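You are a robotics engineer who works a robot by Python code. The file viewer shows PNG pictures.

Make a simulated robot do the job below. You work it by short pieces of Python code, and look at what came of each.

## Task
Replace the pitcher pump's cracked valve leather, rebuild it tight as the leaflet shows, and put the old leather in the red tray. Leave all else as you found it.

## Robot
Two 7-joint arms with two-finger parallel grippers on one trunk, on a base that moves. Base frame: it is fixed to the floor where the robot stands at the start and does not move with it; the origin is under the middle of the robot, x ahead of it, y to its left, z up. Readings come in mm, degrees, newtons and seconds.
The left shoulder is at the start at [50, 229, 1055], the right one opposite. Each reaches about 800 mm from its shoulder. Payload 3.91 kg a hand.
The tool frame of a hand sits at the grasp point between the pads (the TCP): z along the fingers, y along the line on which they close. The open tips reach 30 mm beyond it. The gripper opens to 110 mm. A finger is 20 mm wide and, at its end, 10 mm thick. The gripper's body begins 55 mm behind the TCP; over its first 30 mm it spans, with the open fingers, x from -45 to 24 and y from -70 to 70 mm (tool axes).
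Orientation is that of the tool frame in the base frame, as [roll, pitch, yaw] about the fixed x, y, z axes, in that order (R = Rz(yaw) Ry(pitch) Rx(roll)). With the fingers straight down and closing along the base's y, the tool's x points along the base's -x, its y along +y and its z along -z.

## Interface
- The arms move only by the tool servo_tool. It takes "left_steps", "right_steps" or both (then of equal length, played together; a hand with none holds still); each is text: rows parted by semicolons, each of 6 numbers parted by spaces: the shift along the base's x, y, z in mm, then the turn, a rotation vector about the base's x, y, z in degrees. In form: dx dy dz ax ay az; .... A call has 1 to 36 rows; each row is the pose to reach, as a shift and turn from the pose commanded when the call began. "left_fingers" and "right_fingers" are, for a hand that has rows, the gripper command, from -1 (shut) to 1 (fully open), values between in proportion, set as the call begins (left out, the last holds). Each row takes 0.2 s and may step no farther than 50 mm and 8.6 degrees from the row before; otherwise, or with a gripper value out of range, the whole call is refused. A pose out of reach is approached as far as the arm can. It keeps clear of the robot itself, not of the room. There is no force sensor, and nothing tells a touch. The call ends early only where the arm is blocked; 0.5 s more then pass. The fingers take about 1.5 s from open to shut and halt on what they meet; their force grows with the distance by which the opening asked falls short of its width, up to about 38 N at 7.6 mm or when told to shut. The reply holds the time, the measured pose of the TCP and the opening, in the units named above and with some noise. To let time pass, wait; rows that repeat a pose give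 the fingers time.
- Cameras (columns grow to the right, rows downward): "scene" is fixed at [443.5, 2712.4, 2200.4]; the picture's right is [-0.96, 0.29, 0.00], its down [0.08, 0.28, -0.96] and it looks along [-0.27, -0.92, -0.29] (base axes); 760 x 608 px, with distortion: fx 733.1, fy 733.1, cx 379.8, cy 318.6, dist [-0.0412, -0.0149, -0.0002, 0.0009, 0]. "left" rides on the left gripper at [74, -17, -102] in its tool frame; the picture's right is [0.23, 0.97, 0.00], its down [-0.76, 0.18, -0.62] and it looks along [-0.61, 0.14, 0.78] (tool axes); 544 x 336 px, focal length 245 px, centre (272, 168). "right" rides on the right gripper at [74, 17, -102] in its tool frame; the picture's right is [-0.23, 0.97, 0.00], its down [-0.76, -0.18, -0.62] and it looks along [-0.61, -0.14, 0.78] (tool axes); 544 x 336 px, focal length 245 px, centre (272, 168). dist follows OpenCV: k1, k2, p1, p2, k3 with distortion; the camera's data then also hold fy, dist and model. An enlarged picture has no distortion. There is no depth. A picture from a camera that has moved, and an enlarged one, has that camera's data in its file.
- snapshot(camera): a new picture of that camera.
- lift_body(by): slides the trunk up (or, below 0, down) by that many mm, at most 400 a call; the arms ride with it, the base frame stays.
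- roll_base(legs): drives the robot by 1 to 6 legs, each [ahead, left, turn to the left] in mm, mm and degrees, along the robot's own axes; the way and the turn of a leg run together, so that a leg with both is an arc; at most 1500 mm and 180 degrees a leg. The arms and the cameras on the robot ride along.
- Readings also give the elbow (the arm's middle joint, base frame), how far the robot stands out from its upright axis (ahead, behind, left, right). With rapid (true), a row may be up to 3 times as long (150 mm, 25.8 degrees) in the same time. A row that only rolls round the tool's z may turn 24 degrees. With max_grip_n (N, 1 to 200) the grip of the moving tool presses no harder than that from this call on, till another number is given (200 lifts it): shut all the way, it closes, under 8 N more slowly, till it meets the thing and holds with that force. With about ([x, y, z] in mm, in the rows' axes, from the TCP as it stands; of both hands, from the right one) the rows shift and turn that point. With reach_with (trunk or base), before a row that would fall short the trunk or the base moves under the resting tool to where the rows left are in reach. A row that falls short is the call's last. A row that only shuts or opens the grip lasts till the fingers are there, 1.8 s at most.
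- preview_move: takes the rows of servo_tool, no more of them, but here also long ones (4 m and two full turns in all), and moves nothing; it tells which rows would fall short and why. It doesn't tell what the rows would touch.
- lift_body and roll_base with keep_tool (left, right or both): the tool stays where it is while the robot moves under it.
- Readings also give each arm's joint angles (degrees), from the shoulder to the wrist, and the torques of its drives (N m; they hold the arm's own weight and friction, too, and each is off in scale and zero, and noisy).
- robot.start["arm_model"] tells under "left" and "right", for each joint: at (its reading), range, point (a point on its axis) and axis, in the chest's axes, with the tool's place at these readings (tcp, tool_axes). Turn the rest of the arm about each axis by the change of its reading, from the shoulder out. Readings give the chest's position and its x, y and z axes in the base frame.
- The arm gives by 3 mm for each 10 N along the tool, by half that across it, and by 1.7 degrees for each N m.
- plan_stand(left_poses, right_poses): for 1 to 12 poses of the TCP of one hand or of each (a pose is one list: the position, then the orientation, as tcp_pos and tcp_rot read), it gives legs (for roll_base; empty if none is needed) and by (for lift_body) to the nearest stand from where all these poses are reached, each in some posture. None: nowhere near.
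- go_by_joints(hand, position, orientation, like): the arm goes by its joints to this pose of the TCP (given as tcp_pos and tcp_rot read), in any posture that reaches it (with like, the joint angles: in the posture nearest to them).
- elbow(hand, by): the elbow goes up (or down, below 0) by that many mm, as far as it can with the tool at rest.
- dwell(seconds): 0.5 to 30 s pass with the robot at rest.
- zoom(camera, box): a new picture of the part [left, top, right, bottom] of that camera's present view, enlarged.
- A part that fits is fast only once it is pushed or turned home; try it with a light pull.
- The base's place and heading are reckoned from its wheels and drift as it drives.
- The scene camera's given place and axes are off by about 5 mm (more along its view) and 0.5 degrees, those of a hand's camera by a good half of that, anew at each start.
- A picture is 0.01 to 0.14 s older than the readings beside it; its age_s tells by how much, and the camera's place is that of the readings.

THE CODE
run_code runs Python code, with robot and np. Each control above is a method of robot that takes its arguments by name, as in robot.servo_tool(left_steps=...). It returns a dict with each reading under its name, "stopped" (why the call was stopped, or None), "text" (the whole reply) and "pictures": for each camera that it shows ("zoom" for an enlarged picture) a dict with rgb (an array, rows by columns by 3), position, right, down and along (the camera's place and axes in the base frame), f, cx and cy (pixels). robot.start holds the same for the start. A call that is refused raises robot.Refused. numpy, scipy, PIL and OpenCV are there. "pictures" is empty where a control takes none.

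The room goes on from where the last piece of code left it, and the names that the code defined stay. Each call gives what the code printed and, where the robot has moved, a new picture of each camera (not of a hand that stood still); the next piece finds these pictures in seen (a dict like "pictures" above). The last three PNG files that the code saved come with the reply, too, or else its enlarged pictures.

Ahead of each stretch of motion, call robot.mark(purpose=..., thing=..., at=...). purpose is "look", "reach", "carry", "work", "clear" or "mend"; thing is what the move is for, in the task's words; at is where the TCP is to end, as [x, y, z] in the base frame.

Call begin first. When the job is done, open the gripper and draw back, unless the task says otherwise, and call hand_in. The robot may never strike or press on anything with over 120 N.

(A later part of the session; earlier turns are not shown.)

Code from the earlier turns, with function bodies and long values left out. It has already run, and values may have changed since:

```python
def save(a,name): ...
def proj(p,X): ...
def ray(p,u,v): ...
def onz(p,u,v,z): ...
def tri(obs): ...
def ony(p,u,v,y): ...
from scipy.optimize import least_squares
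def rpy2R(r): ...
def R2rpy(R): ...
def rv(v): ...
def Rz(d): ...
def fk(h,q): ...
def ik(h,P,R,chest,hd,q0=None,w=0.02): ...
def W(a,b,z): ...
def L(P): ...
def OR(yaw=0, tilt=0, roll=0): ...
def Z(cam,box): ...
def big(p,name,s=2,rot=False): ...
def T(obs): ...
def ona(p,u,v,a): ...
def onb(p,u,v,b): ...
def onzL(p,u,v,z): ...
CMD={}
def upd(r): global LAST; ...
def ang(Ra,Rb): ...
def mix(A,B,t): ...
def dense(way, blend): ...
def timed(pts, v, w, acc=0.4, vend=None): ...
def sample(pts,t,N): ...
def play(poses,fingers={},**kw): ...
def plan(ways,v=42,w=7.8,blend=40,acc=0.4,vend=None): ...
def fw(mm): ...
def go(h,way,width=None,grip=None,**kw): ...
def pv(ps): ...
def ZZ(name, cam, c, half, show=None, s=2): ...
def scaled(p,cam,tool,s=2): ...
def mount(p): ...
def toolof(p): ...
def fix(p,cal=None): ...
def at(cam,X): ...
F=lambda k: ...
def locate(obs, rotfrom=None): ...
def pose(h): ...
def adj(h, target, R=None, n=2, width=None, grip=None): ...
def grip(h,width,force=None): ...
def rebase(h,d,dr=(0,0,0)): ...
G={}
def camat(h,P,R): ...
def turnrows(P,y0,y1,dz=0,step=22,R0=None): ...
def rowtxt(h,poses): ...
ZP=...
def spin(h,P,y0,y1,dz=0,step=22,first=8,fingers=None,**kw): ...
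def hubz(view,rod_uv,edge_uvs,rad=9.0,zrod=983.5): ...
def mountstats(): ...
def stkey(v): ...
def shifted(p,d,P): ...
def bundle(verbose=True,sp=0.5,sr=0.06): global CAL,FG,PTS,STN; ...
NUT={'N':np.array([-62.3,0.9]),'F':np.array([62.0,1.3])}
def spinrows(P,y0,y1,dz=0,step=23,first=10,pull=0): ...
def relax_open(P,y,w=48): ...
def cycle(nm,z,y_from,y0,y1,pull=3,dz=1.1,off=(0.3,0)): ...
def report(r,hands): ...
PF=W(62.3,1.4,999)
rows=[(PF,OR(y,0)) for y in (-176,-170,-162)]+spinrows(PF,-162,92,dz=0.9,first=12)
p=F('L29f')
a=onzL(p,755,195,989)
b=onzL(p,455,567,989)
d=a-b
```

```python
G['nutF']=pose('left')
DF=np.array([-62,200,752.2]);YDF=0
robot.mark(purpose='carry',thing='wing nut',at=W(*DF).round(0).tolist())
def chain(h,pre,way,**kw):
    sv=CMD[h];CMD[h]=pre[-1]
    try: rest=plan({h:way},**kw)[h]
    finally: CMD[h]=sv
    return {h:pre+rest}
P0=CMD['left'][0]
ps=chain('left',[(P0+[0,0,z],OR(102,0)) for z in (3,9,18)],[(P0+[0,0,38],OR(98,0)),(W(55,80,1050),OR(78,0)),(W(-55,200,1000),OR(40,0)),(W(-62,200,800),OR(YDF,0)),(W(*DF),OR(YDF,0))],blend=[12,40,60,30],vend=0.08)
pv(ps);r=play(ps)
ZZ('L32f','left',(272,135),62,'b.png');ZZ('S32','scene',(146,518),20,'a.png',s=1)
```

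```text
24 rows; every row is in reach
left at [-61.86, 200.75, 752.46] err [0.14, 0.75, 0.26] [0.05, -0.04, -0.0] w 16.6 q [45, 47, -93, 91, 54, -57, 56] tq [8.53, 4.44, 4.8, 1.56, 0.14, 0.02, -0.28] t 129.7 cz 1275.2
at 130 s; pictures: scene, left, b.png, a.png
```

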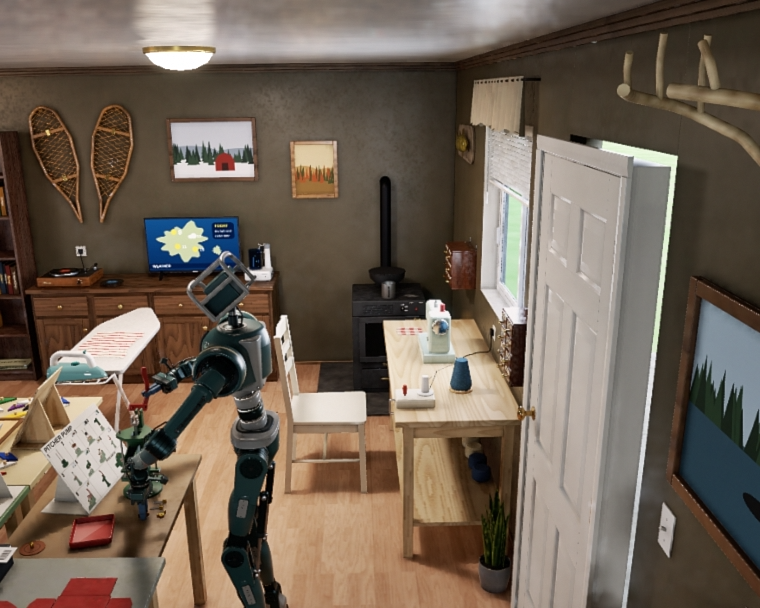

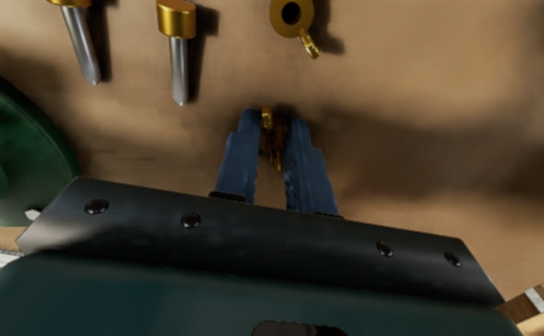

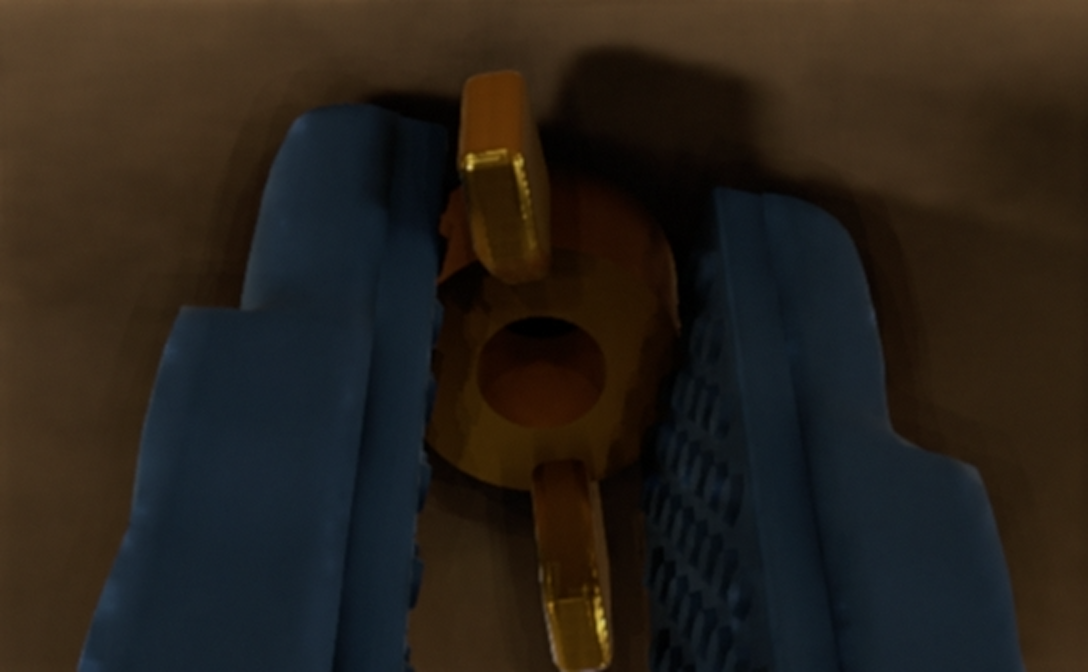

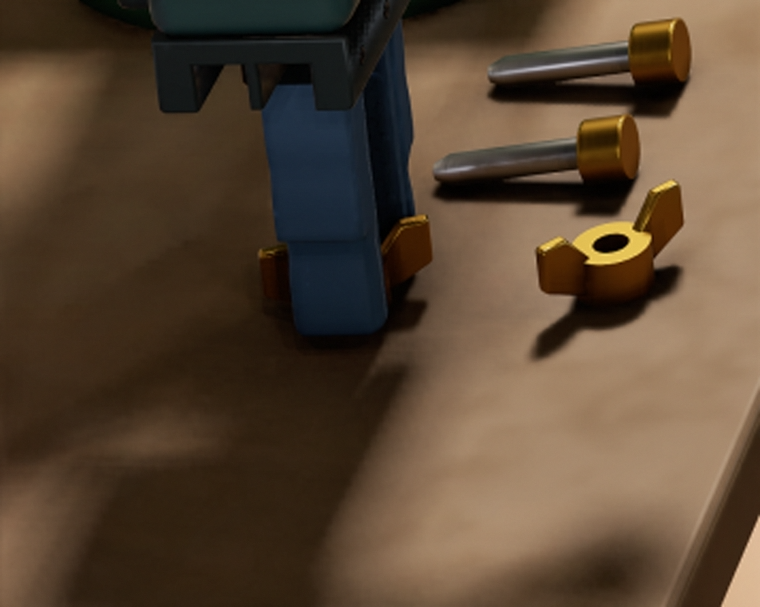

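```python
G['nutF_down']=pose('left')
robot.mark(purpose='clear',thing='wing nut',at=W(*DF).round(0).tolist())
r=grip('left',37)
ZZ('L33f','left',(272,135),62,'c.png')
CG=np.array([0,-58.7,1022])
robot.mark(purpose='reach',thing='pump cap',at=W(*CG).round(0).tolist())
ps=plan({'left':[(W(-62,200,800),OR(0,0)),(W(-60,160,1080),OR(0,0)),(W(0,-58.7,1110),OR(0,0)),(W(*CG),OR(0,0))]},blend=[25,90,30],vend=0.12)
pv(ps);r=play(ps)
ZP('R34a','right',(0,-30,1000),75,'a.png');ZP('L34f','left',(0,-58,1005),90,'b.png')
```

```text
left at [-61.47, 199.71, 751.97] err [0.53, -0.29, -0.23] [0.02, -0.05, -0.1] w 36.8 q [45, 47, -93, 91, 54, -57, 56] tq [8.64, 5.34, 4.74, 2.13, 0.03, -0.04, -0.24] t 130.5 cz 1275.1
19 rows; every row is in reach
left at [-1.55, -58.77, 1020.98] err [-1.55, -0.07, -1.02] [0.17, 0.06, -0.03] w 36.8 q [76, 13, -85, 94, 76, -92, 80] tq [13.13, 0.76, 6.82, 0.31, 0.01, 0.01, -0.31] t 134.7 cz 1275.4
at 135 s; pictures: scene, left, c.png, a.png, b.png
```

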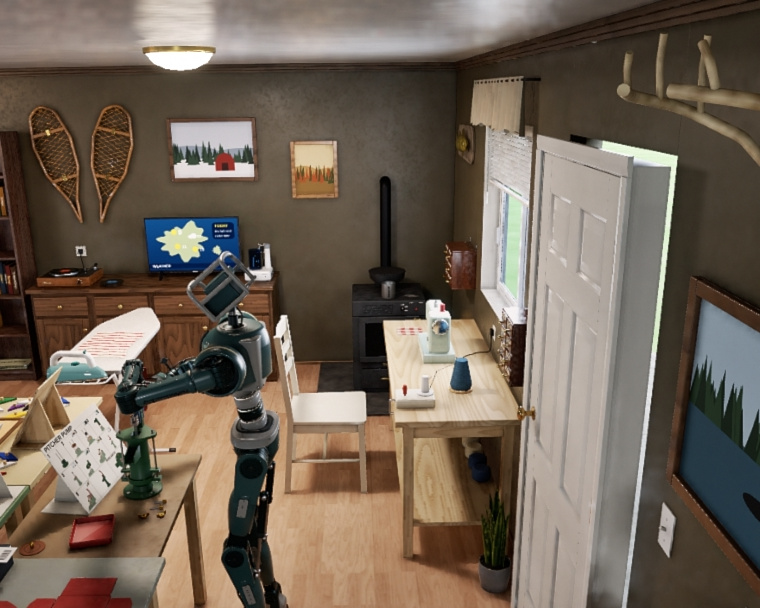

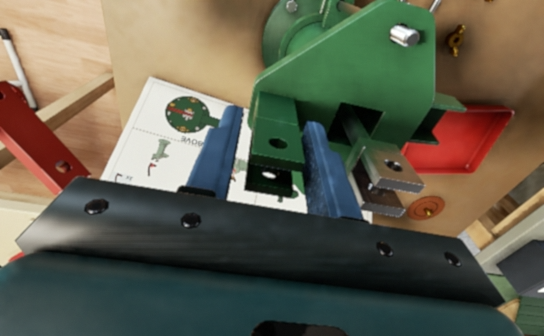

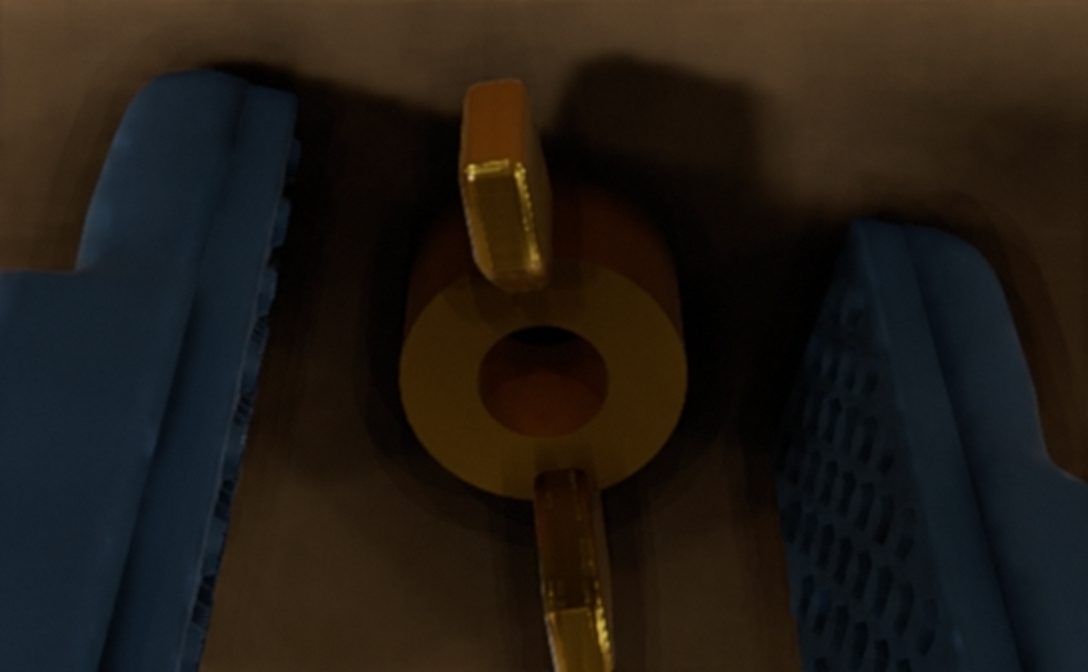

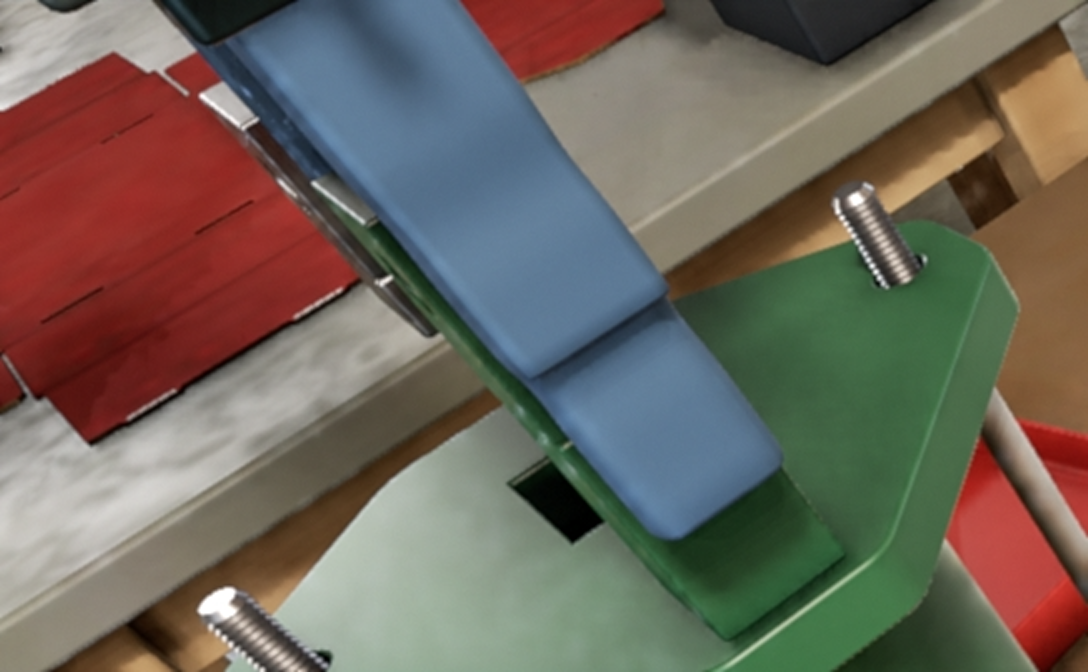

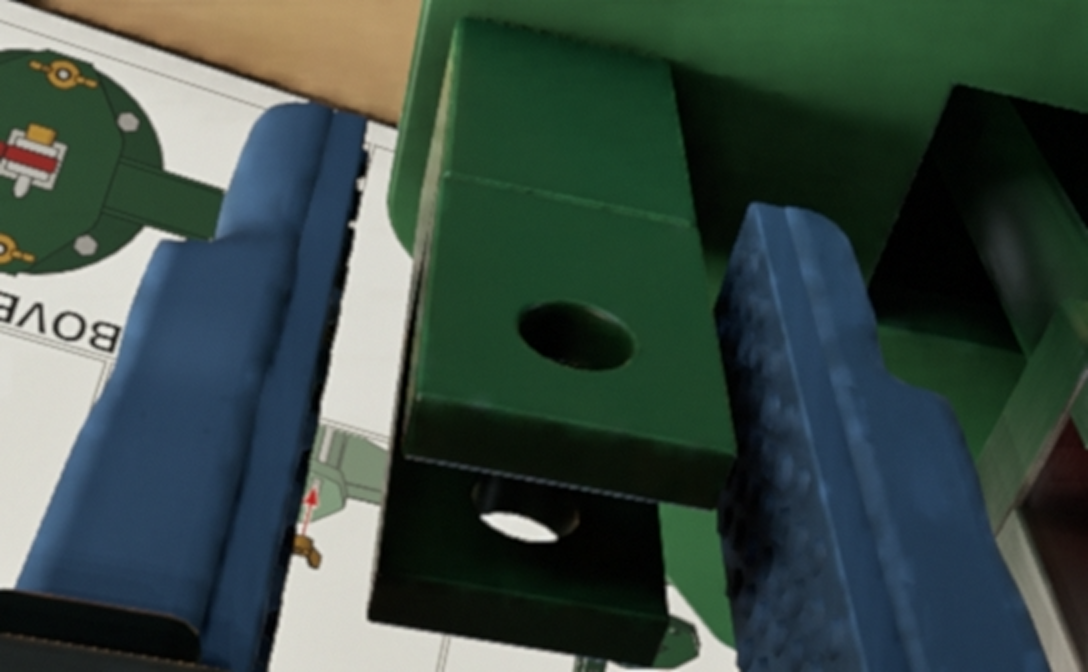

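```python
r=play({'left':[(W(0.6,-58.7,1022),OR(0,0))]*3},{'left':-1})
G['cap']=pose('left');G['cap_cmd']=CMD['left']
ZP('L35g','left',(-62,1,972),45);ZP('L35f','left',(0,-30,1005),110);ZP('R35a','right',(0,0,975),100)
robot.mark(purpose='carry',thing='pump cap',at=W(0,-58.7,1060).round(0).tolist())
r=go('left',[(CMD['left'][0]+[0,0,38],OR(0,0))],v=10,acc=0.25)
ZP('R36a','right',(0,0,985),100,'a.png');ZP('L36f','left',(0,-30,1035),110,'b.png');ZZ('S36','scene',(138,428),28,'c.png',s=1)
```

```text
left at [-1.17, -58.78, 1020.95] err [-1.77, -0.08, -1.05] [0.12, 0.07, 0.03] w 23.9 q [76, 13, -85, 94, 76, -92, 80] tq [13.12, 0.51, 6.79, 0.59, -0.02, 0.08, -0.26] t 135.9 cz 1275.4
left at [0.64, -59.69, 1059.14] err [0.04, -0.99, -0.86] [-0.41, 0.03, 0.02] w 23.9 q [79, 13, -82, 95, 80, -96, 80] tq [16.03, 0.32, 9.01, 1.08, 0.07, -0.31, -0.22] t 137.6 cz 1276.3
at 138 s; pictures: scene, left, a.png, b.png, c.png
```

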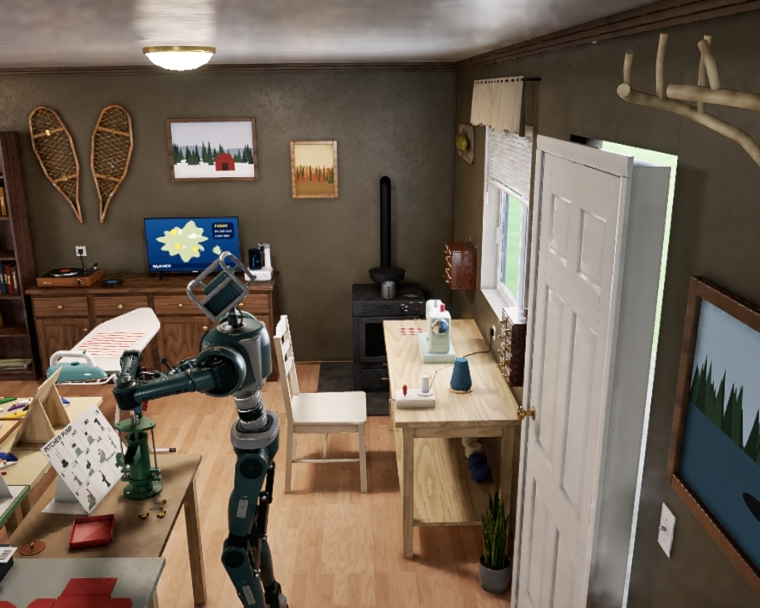

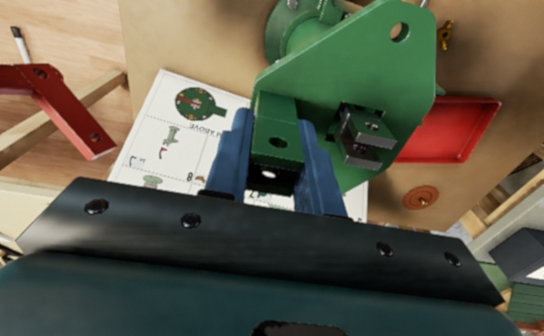

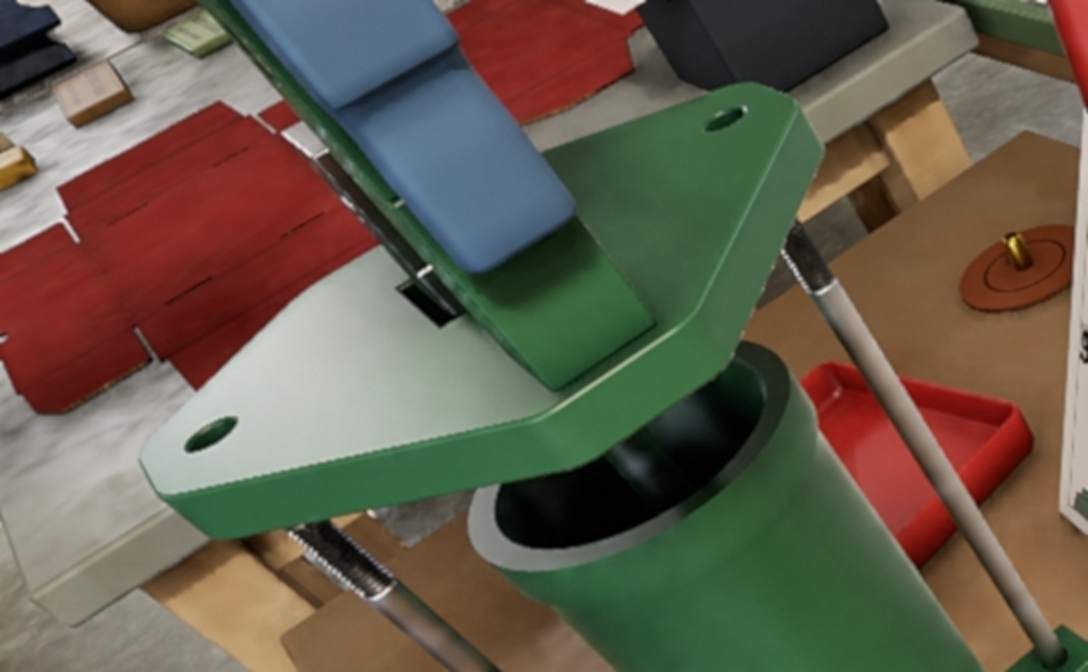

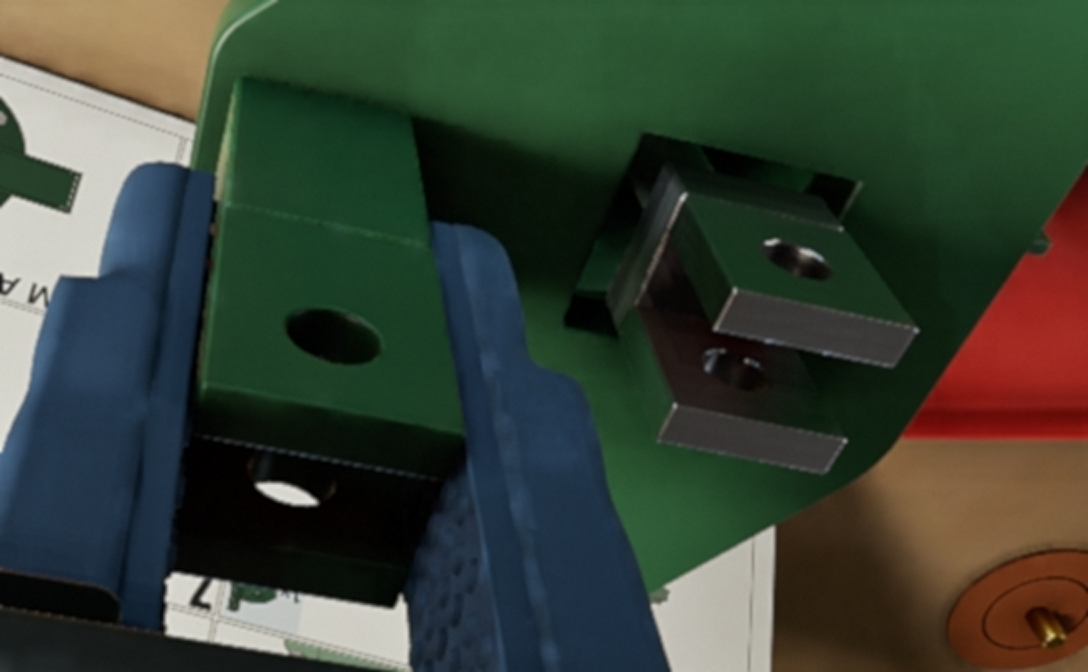

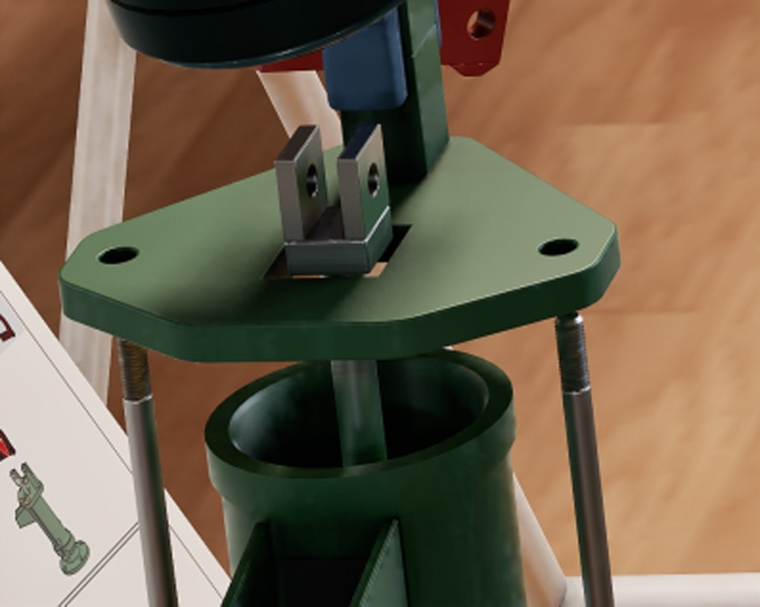

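```python
def drop(view,top,bot,ztop):
    p=F(view);X=onz(p,*top,ztop)
    s=least_squares(lambda x:proj(p,X-[0,0,x[0]])[0]-bot,[10]);return L(X),np.round(s.x[0],2),s.fun
print(drop('R36a',(543,418),(570,470),1003.6),drop('R36a',(165,496),(212,538),1003.2))
p=F('R36a');print('barrel rim',[onzL(p,u,v,953.5) for u,v in [(468,520),(530,571),(740,478),(790,385),(497,515),(545,546),(766,398)]])
DC=np.array([-85,408,788.2])
robot.mark(purpose='carry',thing='pump cap',at=W(*DC).round(0).tolist())
P0=CMD['left'][0];R0=OR(0,0)
ps=chain('left',[(P0+[0,0,z],R0) for z in (4,13,27,44)],[(P0+[0,0,78],R0),(W(-50,200,1125),R0),(W(-85,408,1000),R0),(W(*DC),R0)],blend=[14,90,70],vend=0.06,v=40)
pv(ps)
for P,R in ps['left']: print(L(P),end=' ')
```

```text
(array([ -15.4,  -77. , 1003.6]), np.float64(9.96), array([10.7, -9.5])) (array([ -74.2,  -14.9, 1003.2]), np.float64(10.54), array([ 1.9, -2.4]))
barrel rim [array([-39.6,  15.4, 953.5]), array([-37. , -21.5, 953.5]), array([ 10. , -41.8, 953.5]), array([ 35.9, -20.4, 953.5]), array([-34. ,   9.2, 953.5]), array([-30.9, -16.1, 953.5]), array([ 29.6, -18.9, 953.5])]
31 rows; every row is in reach
[   0.6  -58.7 1064. ] [   0.6  -58.7 1073. ] [   0.6  -58.7 1087. ] [   0.6  -58.7 1104. ] [   0.6  -58.7 1115.4] [  -1.2  -49.6 1137.1] [  -8.4  -12.5 1135.7] [ -15.8   25.4 1133.8] [ -23.3   63.2 1131.9] [ -30.7  101.1 1130. ] [ -38.   138.9 1127. ] [ -45.1  176.3 1120.3] [ -51.8  212.8 1109.4] [ -58.   247.9 1094.6] [ -63.7  281.3 1076.1] [ -69.2  313.9 1056.6] [ -74.4  344.7 1038. ] [ -78.9  372.  1018.1] [-82.3 391.9 993.5] [-84.2 403.4 966.4] [-85.  407.7 939.3] [-85.  408.  914.2] [-85.  408.  891.2] [-85.  408.  870.5] [-85. 408. 852.] [-85.  408.  835.8] [-85.  408.  821.8] [-85.  408.  810.1] [-85.  408.  800.6] [-85.  408.  793.4]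 [-85.  408.  788.2]
at 138 s; pictures: scene
```

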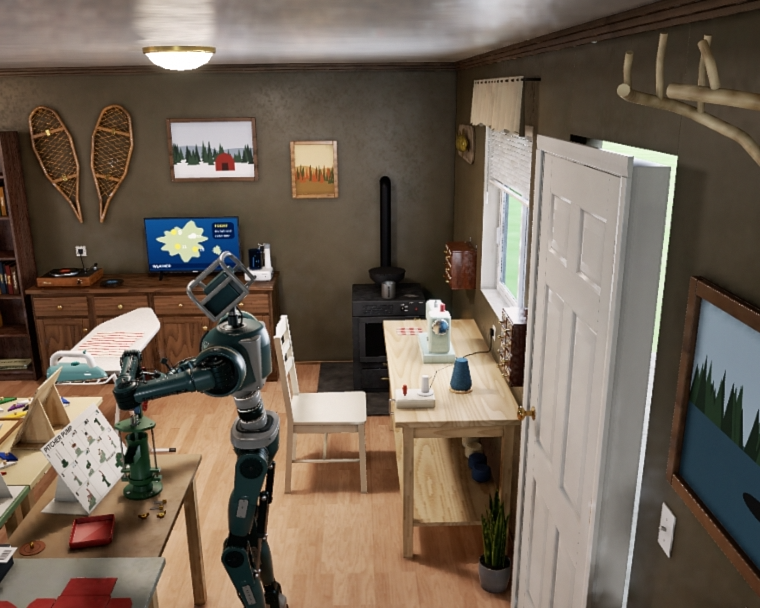

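```python
def prof(h,way,acc=14.,w=7.9,vend=3.,v0=3.):
    # way: (P,R,speed on the leg to it in mm a row, blend radius at it)
    nodes=[CMD[h]]+[(np.array(x[0],float),x[1]) for x in way];n=len(nodes);pts=[nodes[0]];vs=[];cur=nodes[0]
    for i in range(1,n):
        v=way[i-1][2];bl=way[i-1][3] if i<n-1 else 0
        if bl>0:
            d0=max(np.linalg.norm(nodes[i][0]-nodes[i-1][0]),1e-6);d1=max(np.linalg.norm(nodes[i+1][0]-nodes[i][0]),1e-6)
            A=mix(nodes[i],nodes[i-1],min(.5,bl/d0));B=mix(nodes[i],nodes[i+1],min(.5,bl/d1))
            pts+=[mix(cur,A,t) for t in np.linspace(0,1,41)[1:]];vs+=[v]*40
            pts+=[mix(mix(A,nodes[i],t),mix(nodes[i],B,t),t) for t in np.linspace(0,1,31)[1:]];vs+=[max(v,way[i][2])]*30;cur=B
        else:
            pts+=[mix(cur,nodes[i],t) for t in np.linspace(0,1,41)[1:]];vs+=[v]*40;cur=nodes[i]
    keep=[0];vv=[]
    for i in range(1,len(pts)):
        if np.linalg.norm(pts[i][0]-pts[keep[-1]][0])+ang(pts[i][1],pts[keep[-1]][1])>1e-5: keep.append(i);vv.append(vs[i-1])
    pts=[pts[i] for i in keep];X=np.array([p[0] for p in pts]);dX=np.diff(X,axis=0);dl=np.linalg.norm(dX,axis=1);da=np.array([ang(a[1],b[1]) for a,b in zip(pts[:-1],pts[1:])])
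    ds=np.maximum(dl,da*3.);vm=ds/np.maximum(dl/np.array(vv),da/w)
    U=dX/np.maximum(ds,1e-9)[:,None];k=np.r_[0,np.linalg.norm(np.diff(U,axis=0),axis=1)/((ds[1:]+ds[:-1])/2)]
    vm=np.minimum(vm,np.maximum(np.sqrt(1.6*acc/np.maximum(k,1e-9)),4))
    vm[0]=min(vm[0],v0);vm[-1]=min(vm[-1],vend)
    for i in range(1,len(vm)): vm[i]=min(vm[i],np.sqrt(vm[i-1]**2+2*acc*ds[i]))
    for i in range(len(vm)-2,-1,-1): vm[i]=min(vm[i],np.sqrt(vm[i+1]**2+2*acc*ds[i]))
    return pts,np.r_[0,np.cumsum(ds/vm)]
def plan2(ways,**kw):
    D={h:prof(h,ways[h],**kw) for h in ways};N=int(np.ceil(max(D[h][1][-1] for h in D)))
    return {h:sample(*D[h],N) for h in D}
def run(ways,fingers={},grip_n=None,show=False,**kw):
    ps=plan2(ways,**kw);N=len(list(ps.values())[0])
    if show:
        for h in ps: print(h,[L(P).round().astype(int).tolist() for P,R in ps[h]])
    t=robot.preview_move(**{h+'_steps':rowtxt(h,ps[h]) for h in ps})['text'] if N<=36 else 'too many rows'
    if 'every row is in reach' not in t: print(N,'NOT RUN:',t);return None
    return play(ps,{h:fw(x) for h,x in fingers.items()},**({} if grip_n is None else dict(max_grip_n=grip_n)))
r=run({'left':[(P0+[0,0,80],R0,20,16),(W(-50,200,1125),R0,42,90),(W(-85,408,1000),R0,42,70),(W(-85,408,800),R0,42,0),(W(*DC),R0,6,0)]},show=True)
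ZZ('L37f','left',(330,100),130,'b.png');ZZ('S37','scene',(140,552),35,'a.png',s=1)
```

```text
left [[1, -59, 1066], [1, -59, 1083], [1, -59, 1103], [1, -59, 1123], [-1, -52, 1138], [-5, -28, 1138], [-13, 8, 1136], [-20, 49, 1134], [-28, 90, 1131], [-36, 131, 1129], [-44, 171, 1122], [-51, 211, 1110], [-58, 248, 1094], [-64, 284, 1074], [-70, 320, 1053], [-76, 355, 1032], [-81, 385, 1004], [-84, 403, 967], [-85, 408, 925], [-85, 408, 884], [-85, 408, 843], [-85, 408, 815], [-85, 408, 800], [-85, 408, 794], [-85, 408, 788]]
left at [-84.26, 407.35, 788.91] err [0.74, -0.65, 0.71] [0.11, 0.02, 0.02] w 23.9 q [48, 71, -95, 86, 75, -44, 22] tq [9.19, 10.44, 6.59, -0.07, -0.05, -0.17, -0.27] t 143.1 cz 1277.4
at 143 s; pictures: scene, left, b.png, a.png
```

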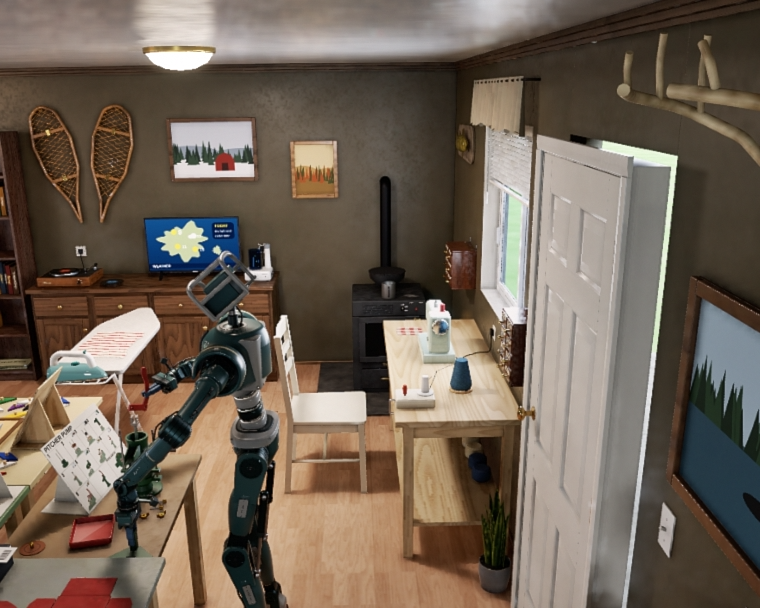

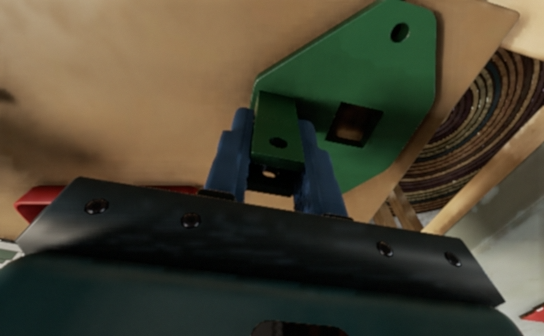

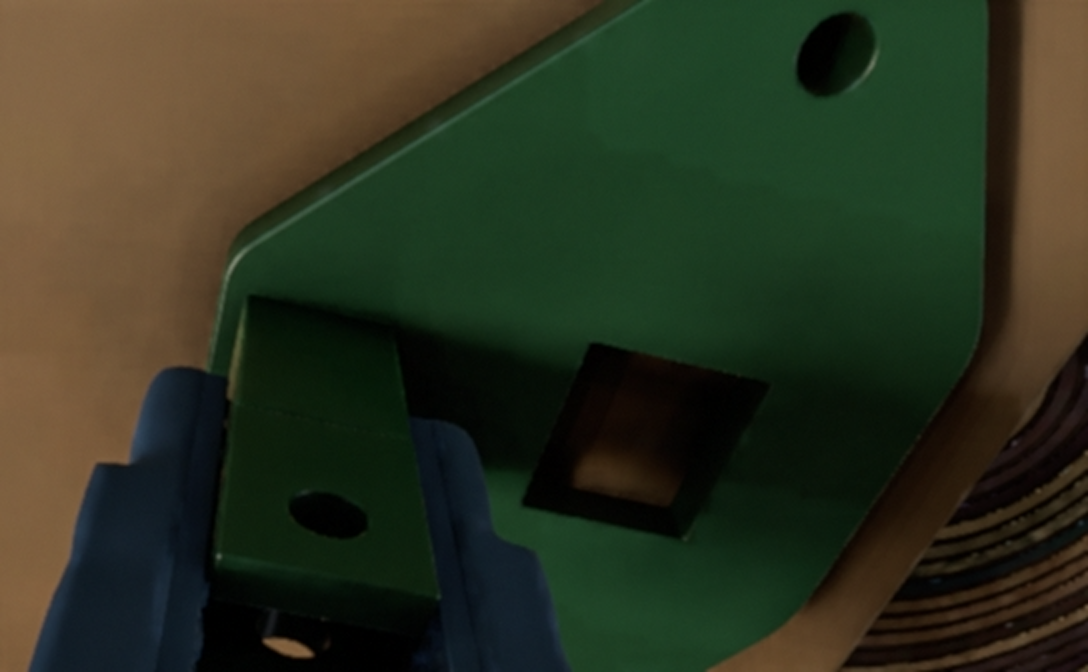

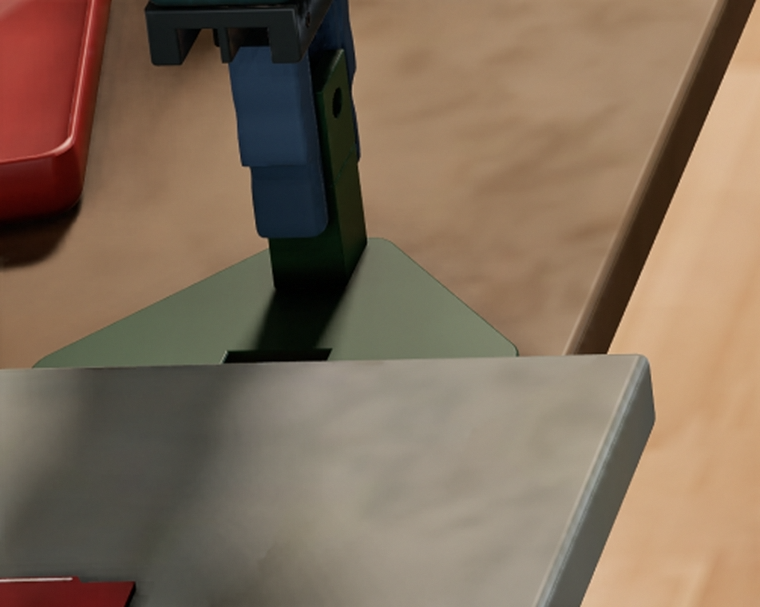

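```python
robot.mark(purpose='clear',thing='pump cap',at=W(*DC).round(0).tolist())
r=play({'left':[(CMD['left'][0]-[0,0,0.8],R0)]*3},{'left':fw(37)})
G['cap_down']=pose('left');G['cap_down_cmd']=CMD['left']
ZZ('L38f','left',(330,100),130,'c.png')
PG=np.array([0.3,1.3,1037.5])
robot.mark(purpose='reach',thing='plunger',at=W(*PG).round(0).tolist())
r=run({'left':[(W(-85,408,900),R0,42,45),(W(-60,250,1100),R0,44,90),(W(0.3,1.3,1110),R0,44,25),(W(*PG),R0,20,0)]})
ZP('R39a','right',(0,0,1010),75,'a.png');ZP('L39f','left',(0,0,990),110,'b.png')
```

```text
left at [-84.12, 407.65, 788.41] err [0.88, -0.35, 1.01] [0.13, 0.02, 0.04] w 37.1 q [47, 71, -95, 86, 76, -44, 22] tq [6.36, 8.17, 4.46, 0.23, 0.05, -0.07, -0.21] t 144.0 cz 1277.5
left at [0.63, 1.82, 1036.3] err [0.33, 0.52, -1.2] [0.0, 0.08, -0.08] w 37.1 q [77, 24, -84, 102, 79, -93, 77] tq [12.55, 0.82, 6.74, 0.71, -0.01, 0.01, -0.19] t 148.7 cz 1276.0
at 149 s; pictures: scene, left, c.png, a.png, b.png
```

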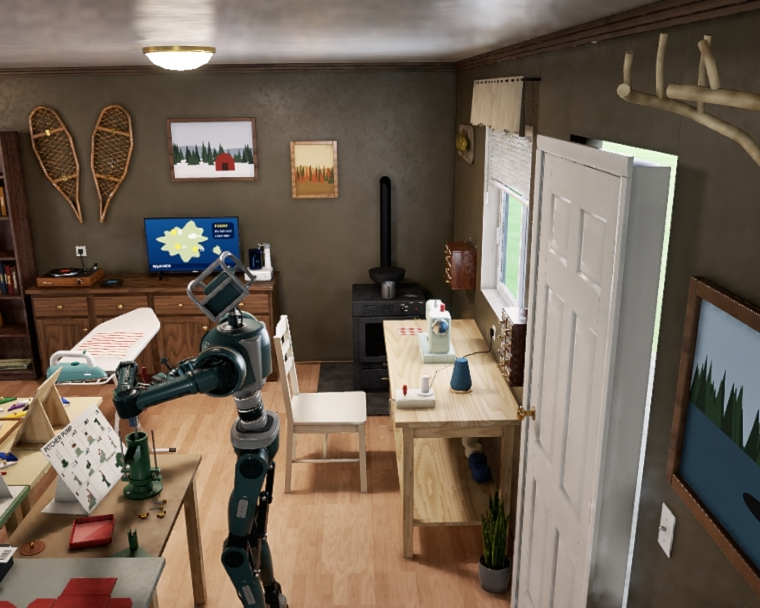

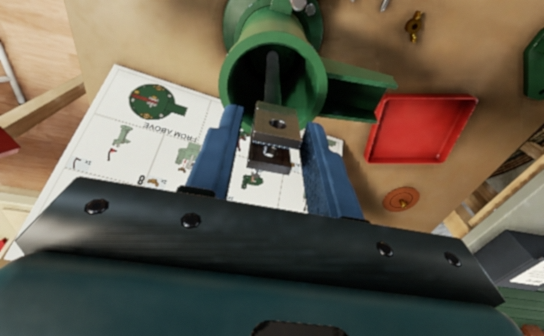

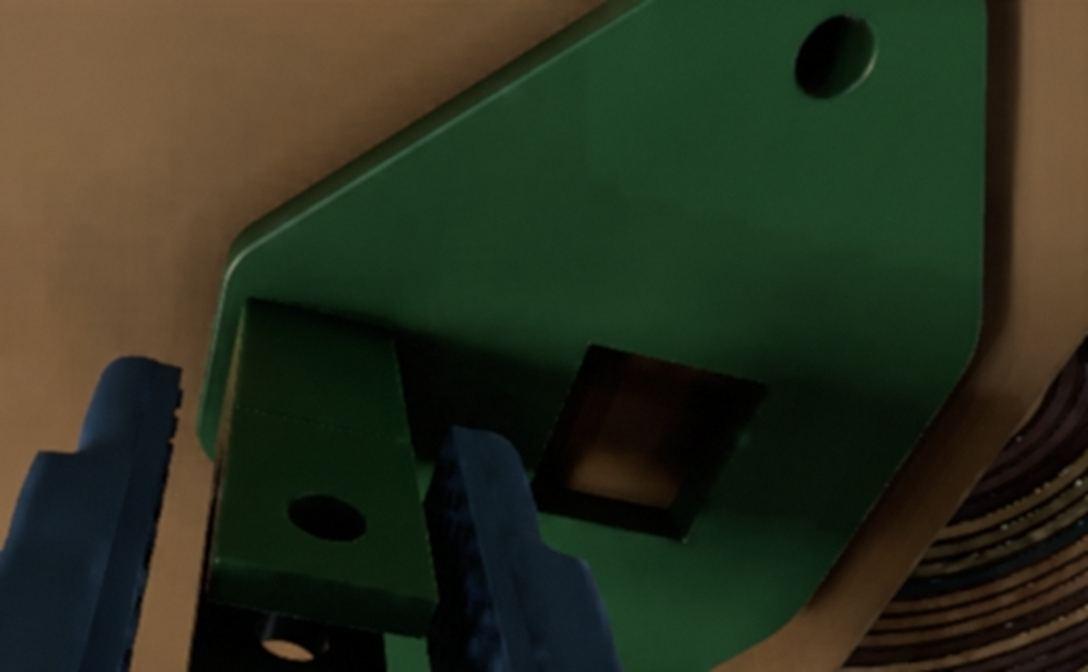

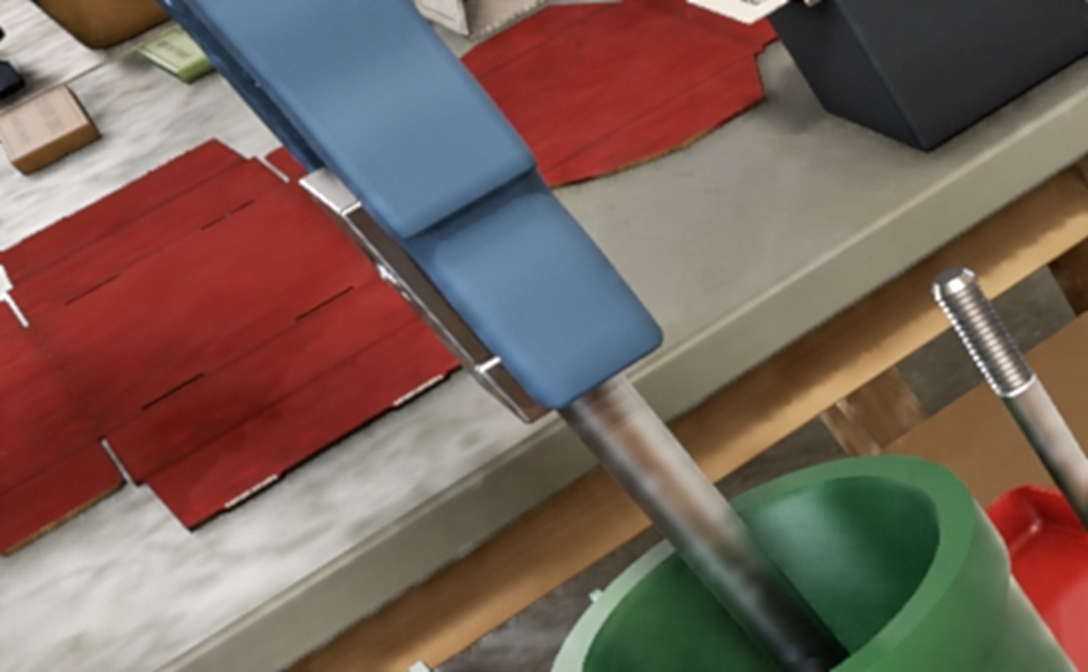

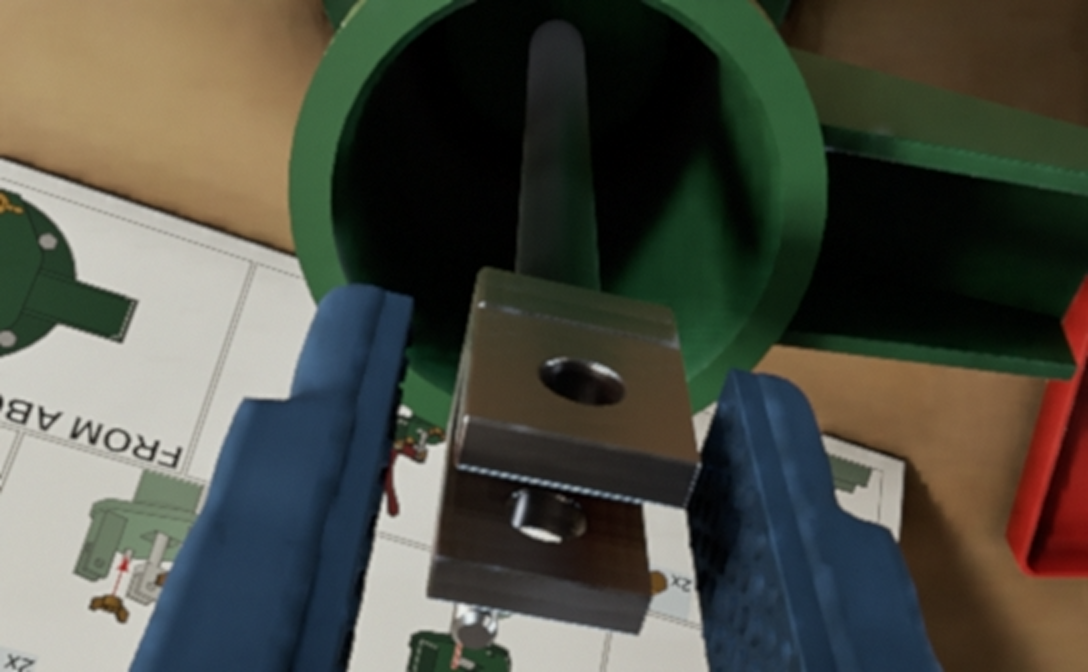

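```python
p=F('L39f');print('piston top',ona(p,556,20,-6),'clevis top',[onzL(p,u,v,1037.6) for u,v in [(462,417),(698,455),(428,595),(639,633)]])
ZP('L39g','left',(0,0,953),90);ZP('R39b','right',(0,0,900),130)
r=grip('left',0)
G['plunger']=pose('left');G['plunger_cmd']=CMD['left']
ZP('L40f','left',(0,0,990),110)
robot.mark(purpose='work',thing='plunger',at=W(0.3,1.3,1180).round(0).tolist())
P0=CMD['left'][0]
r=run({'left':[(P0+[0,0,145],R0,20,0)]},acc=8)
ZP('R41a','right',(0,0,985),100,'a.png');ZZ('L41f','left',(272,80),110,'b.png');ZZ('S41','scene',(138,412),45,'c.png',s=1)
```

```text
piston top [ -6.    0.  847.6] clevis top [array([ -13. ,  -10.6, 1037.6]), array([ -14.1,   12.6, 1037.6]), array([   9.2,  -10.1, 1037.6]), array([   9.1,   13.1, 1037.6])]
left at [0.77, 1.56, 1035.97] err [0.47, 0.26, -1.53] [-0.0, 0.1, -0.06] w 23.9 q [77, 24, -84, 102, 79, -93, 77] tq [12.91, 1.56, 6.84, 0.49, 0.05, -0.11, -0.26] t 149.4 cz 1276.0
left at [0.62, 2.06, 1181.46] err [0.32, 0.76, -1.04] [-0.03, 0.1, 0.07] w 23.9 q [97, 23, -81, 100, 99, -100, 78] tq [14.96, 1.28, 8.27, -1.09, 0.11, -0.08, -0.2] t 152.0 cz 1275.5
at 152 s; pictures: scene, left, a.png, b.png, c.png
```

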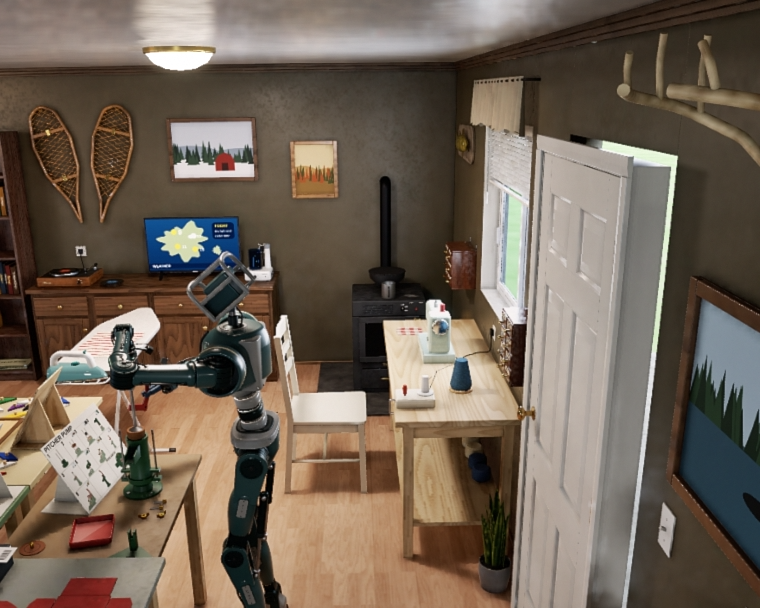

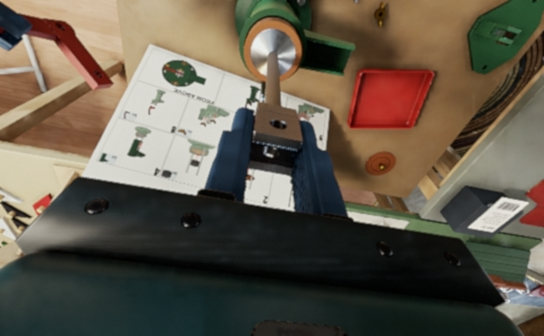

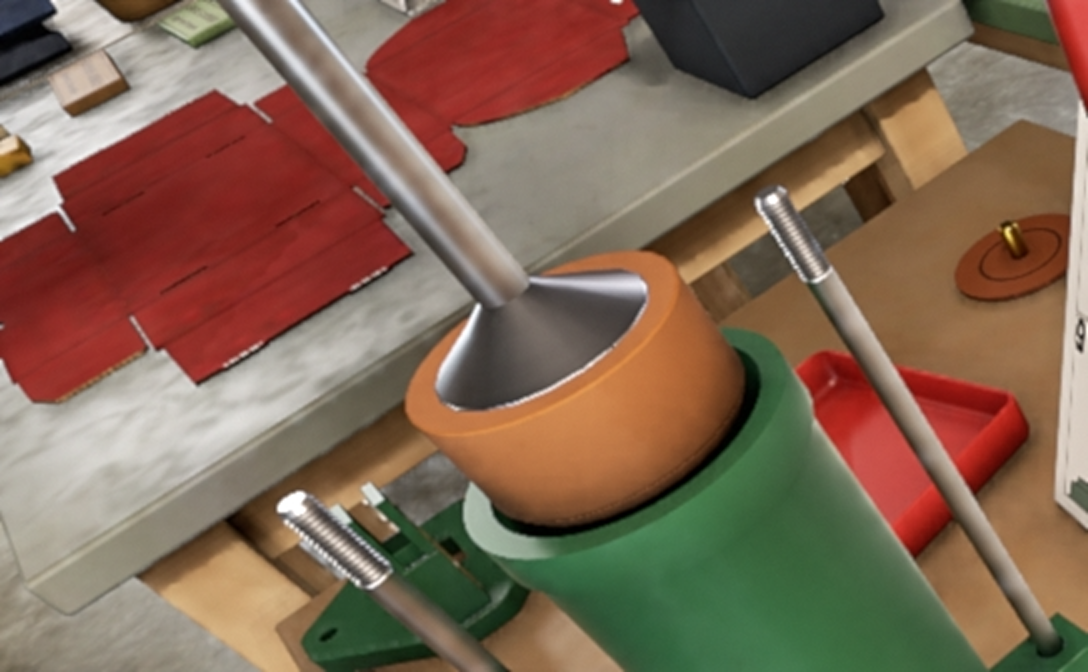

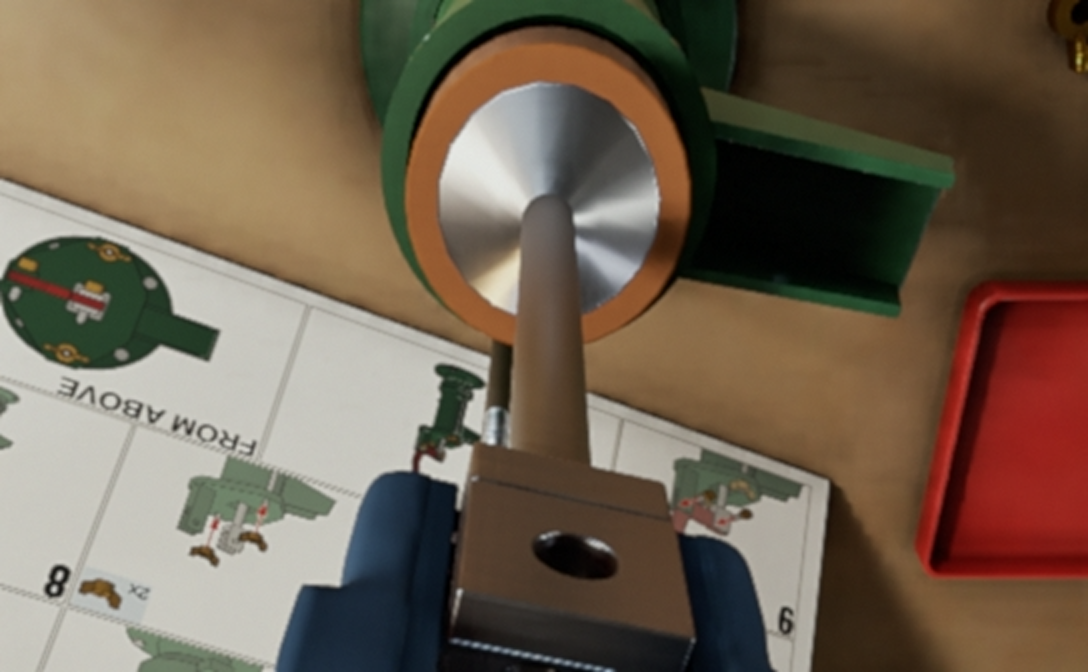

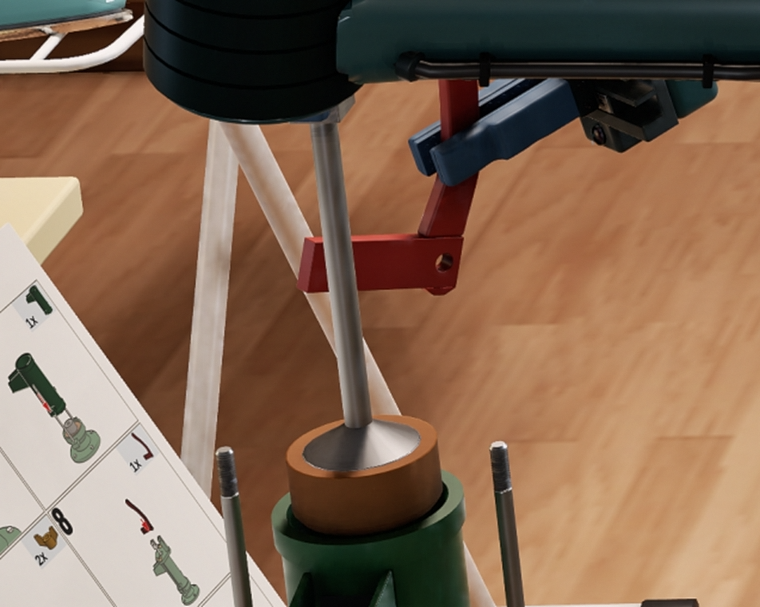

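```python
def circfit(view,uvs,c=None,rad=None,z=None,x0=(0,1,950,34)):
    p=F(view)
    def un(x):
        x=list(x);cc=np.array(c) if c is not None else np.array([x.pop(0),x.pop(0)]);zz=z if z is not None else x.pop(0);rr=rad if rad is not None else x.pop(0);return cc,zz,rr
    init=([] if c is not None else list(x0[:2]))+([] if z is not None else [x0[2]])+([] if rad is not None else [x0[3]])
    def f(x):
        cc,zz,rr=un(x);return [np.linalg.norm(onzL(p,u,v,zz)[:2]-cc)-rr for u,v in uvs]
    s=least_squares(f,init);cc,zz,rr=un(s.x);print(view,'c',np.round(cc,2).tolist(),'z',round(zz,2),'r',round(rr,2),'res',np.round(s.fun,2).tolist());return cc,zz,rr
circfit('R41a',[(405,410),(450,436),(560,405),(640,348),(681,285),(630,252)],c=(0,1.3))
circfit('R41a',[(560,526),(660,492),(735,412)],c=(0,1.3),rad=33.5)
circfit('R41a',[(463,515),(530,561),(680,505),(765,420),(786,370),(730,328)],c=(0,1.2))
circfit('R41a',[(550,536),(660,499),(745,415),(759,375)],c=(0,1.2),z=953.3)
circfit('L41f',[(405,200),(691,205),(548,40)],c=(0,1.3))
```

```text
R41a c [0.0, 1.3] z 983.97 r 33.07 res [0.84, 0.46, 0.19, -0.63, -0.19, -0.67]
R41a c [0.0, 1.3] z 957.13 r 33.5 res [0.1, 1.26, -1.92]
R41a c [0.0, 1.2] z 955.84 r 41.66 res [0.62, 1.44, 0.08, -1.43, -0.04, -0.67]
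R41a c [0.0, 1.2] z 953.3 r 31.79 res [0.93, -1.59, -1.46, 2.13]
L41f c [0.0, 1.3] z 978.0 r 33.63 res [-0.7, 0.67, 0.02]
at 152 s; pictures: none, as the robot has not moved
```

```python
G['plunger_up']=pose('left')
DP=np.array([-116,-112,947.0])
robot.mark(purpose='carry',thing='plunger',at=W(*DP).round(0).tolist())
P0=CMD['left'][0]
r=run({'left':[(P0+[0,0,42],R0,20,15),(W(-50,-85,1222),R0,36,40),(W(-116,-112,1120),R0,40,50),(W(-116,-112,960),R0,38,0),(W(*DP),R0,5,0)]},show=True)
if r:
    ZZ('L42f','left',(272,80),110,'b.png');ZZ('S42','scene',(178,468),25,'c.png',s=1);print(r['left_elbow'])
```

```text
left [[0, 1, 1190], [0, 1, 1208], [-3, -5, 1223], [-14, -24, 1224], [-31, -52, 1223], [-52, -80, 1213], [-73, -94, 1187], [-93, -103, 1155], [-108, -109, 1121], [-116, -112, 1083], [-116, -112, 1046], [-116, -112, 1010], [-116, -112, 980], [-116, -112, 962], [-116, -112, 956], [-116, -112, 952], [-116, -112, 947]]
left at [-115.49, -112.97, 948.22] err [0.51, -0.97, 1.22] [-0.06, 0.05, 0.01] w 23.9 q [80, 2, -106, 103, 76, -76, 104] tq [10.11, 0.21, 6.08, 0.46, 0.11, -0.02, -0.23] t 155.6 cz 1275.0
[612.4, 216.4, 1213.1]
at 156 s; pictures: scene, left, b.png, c.png
```

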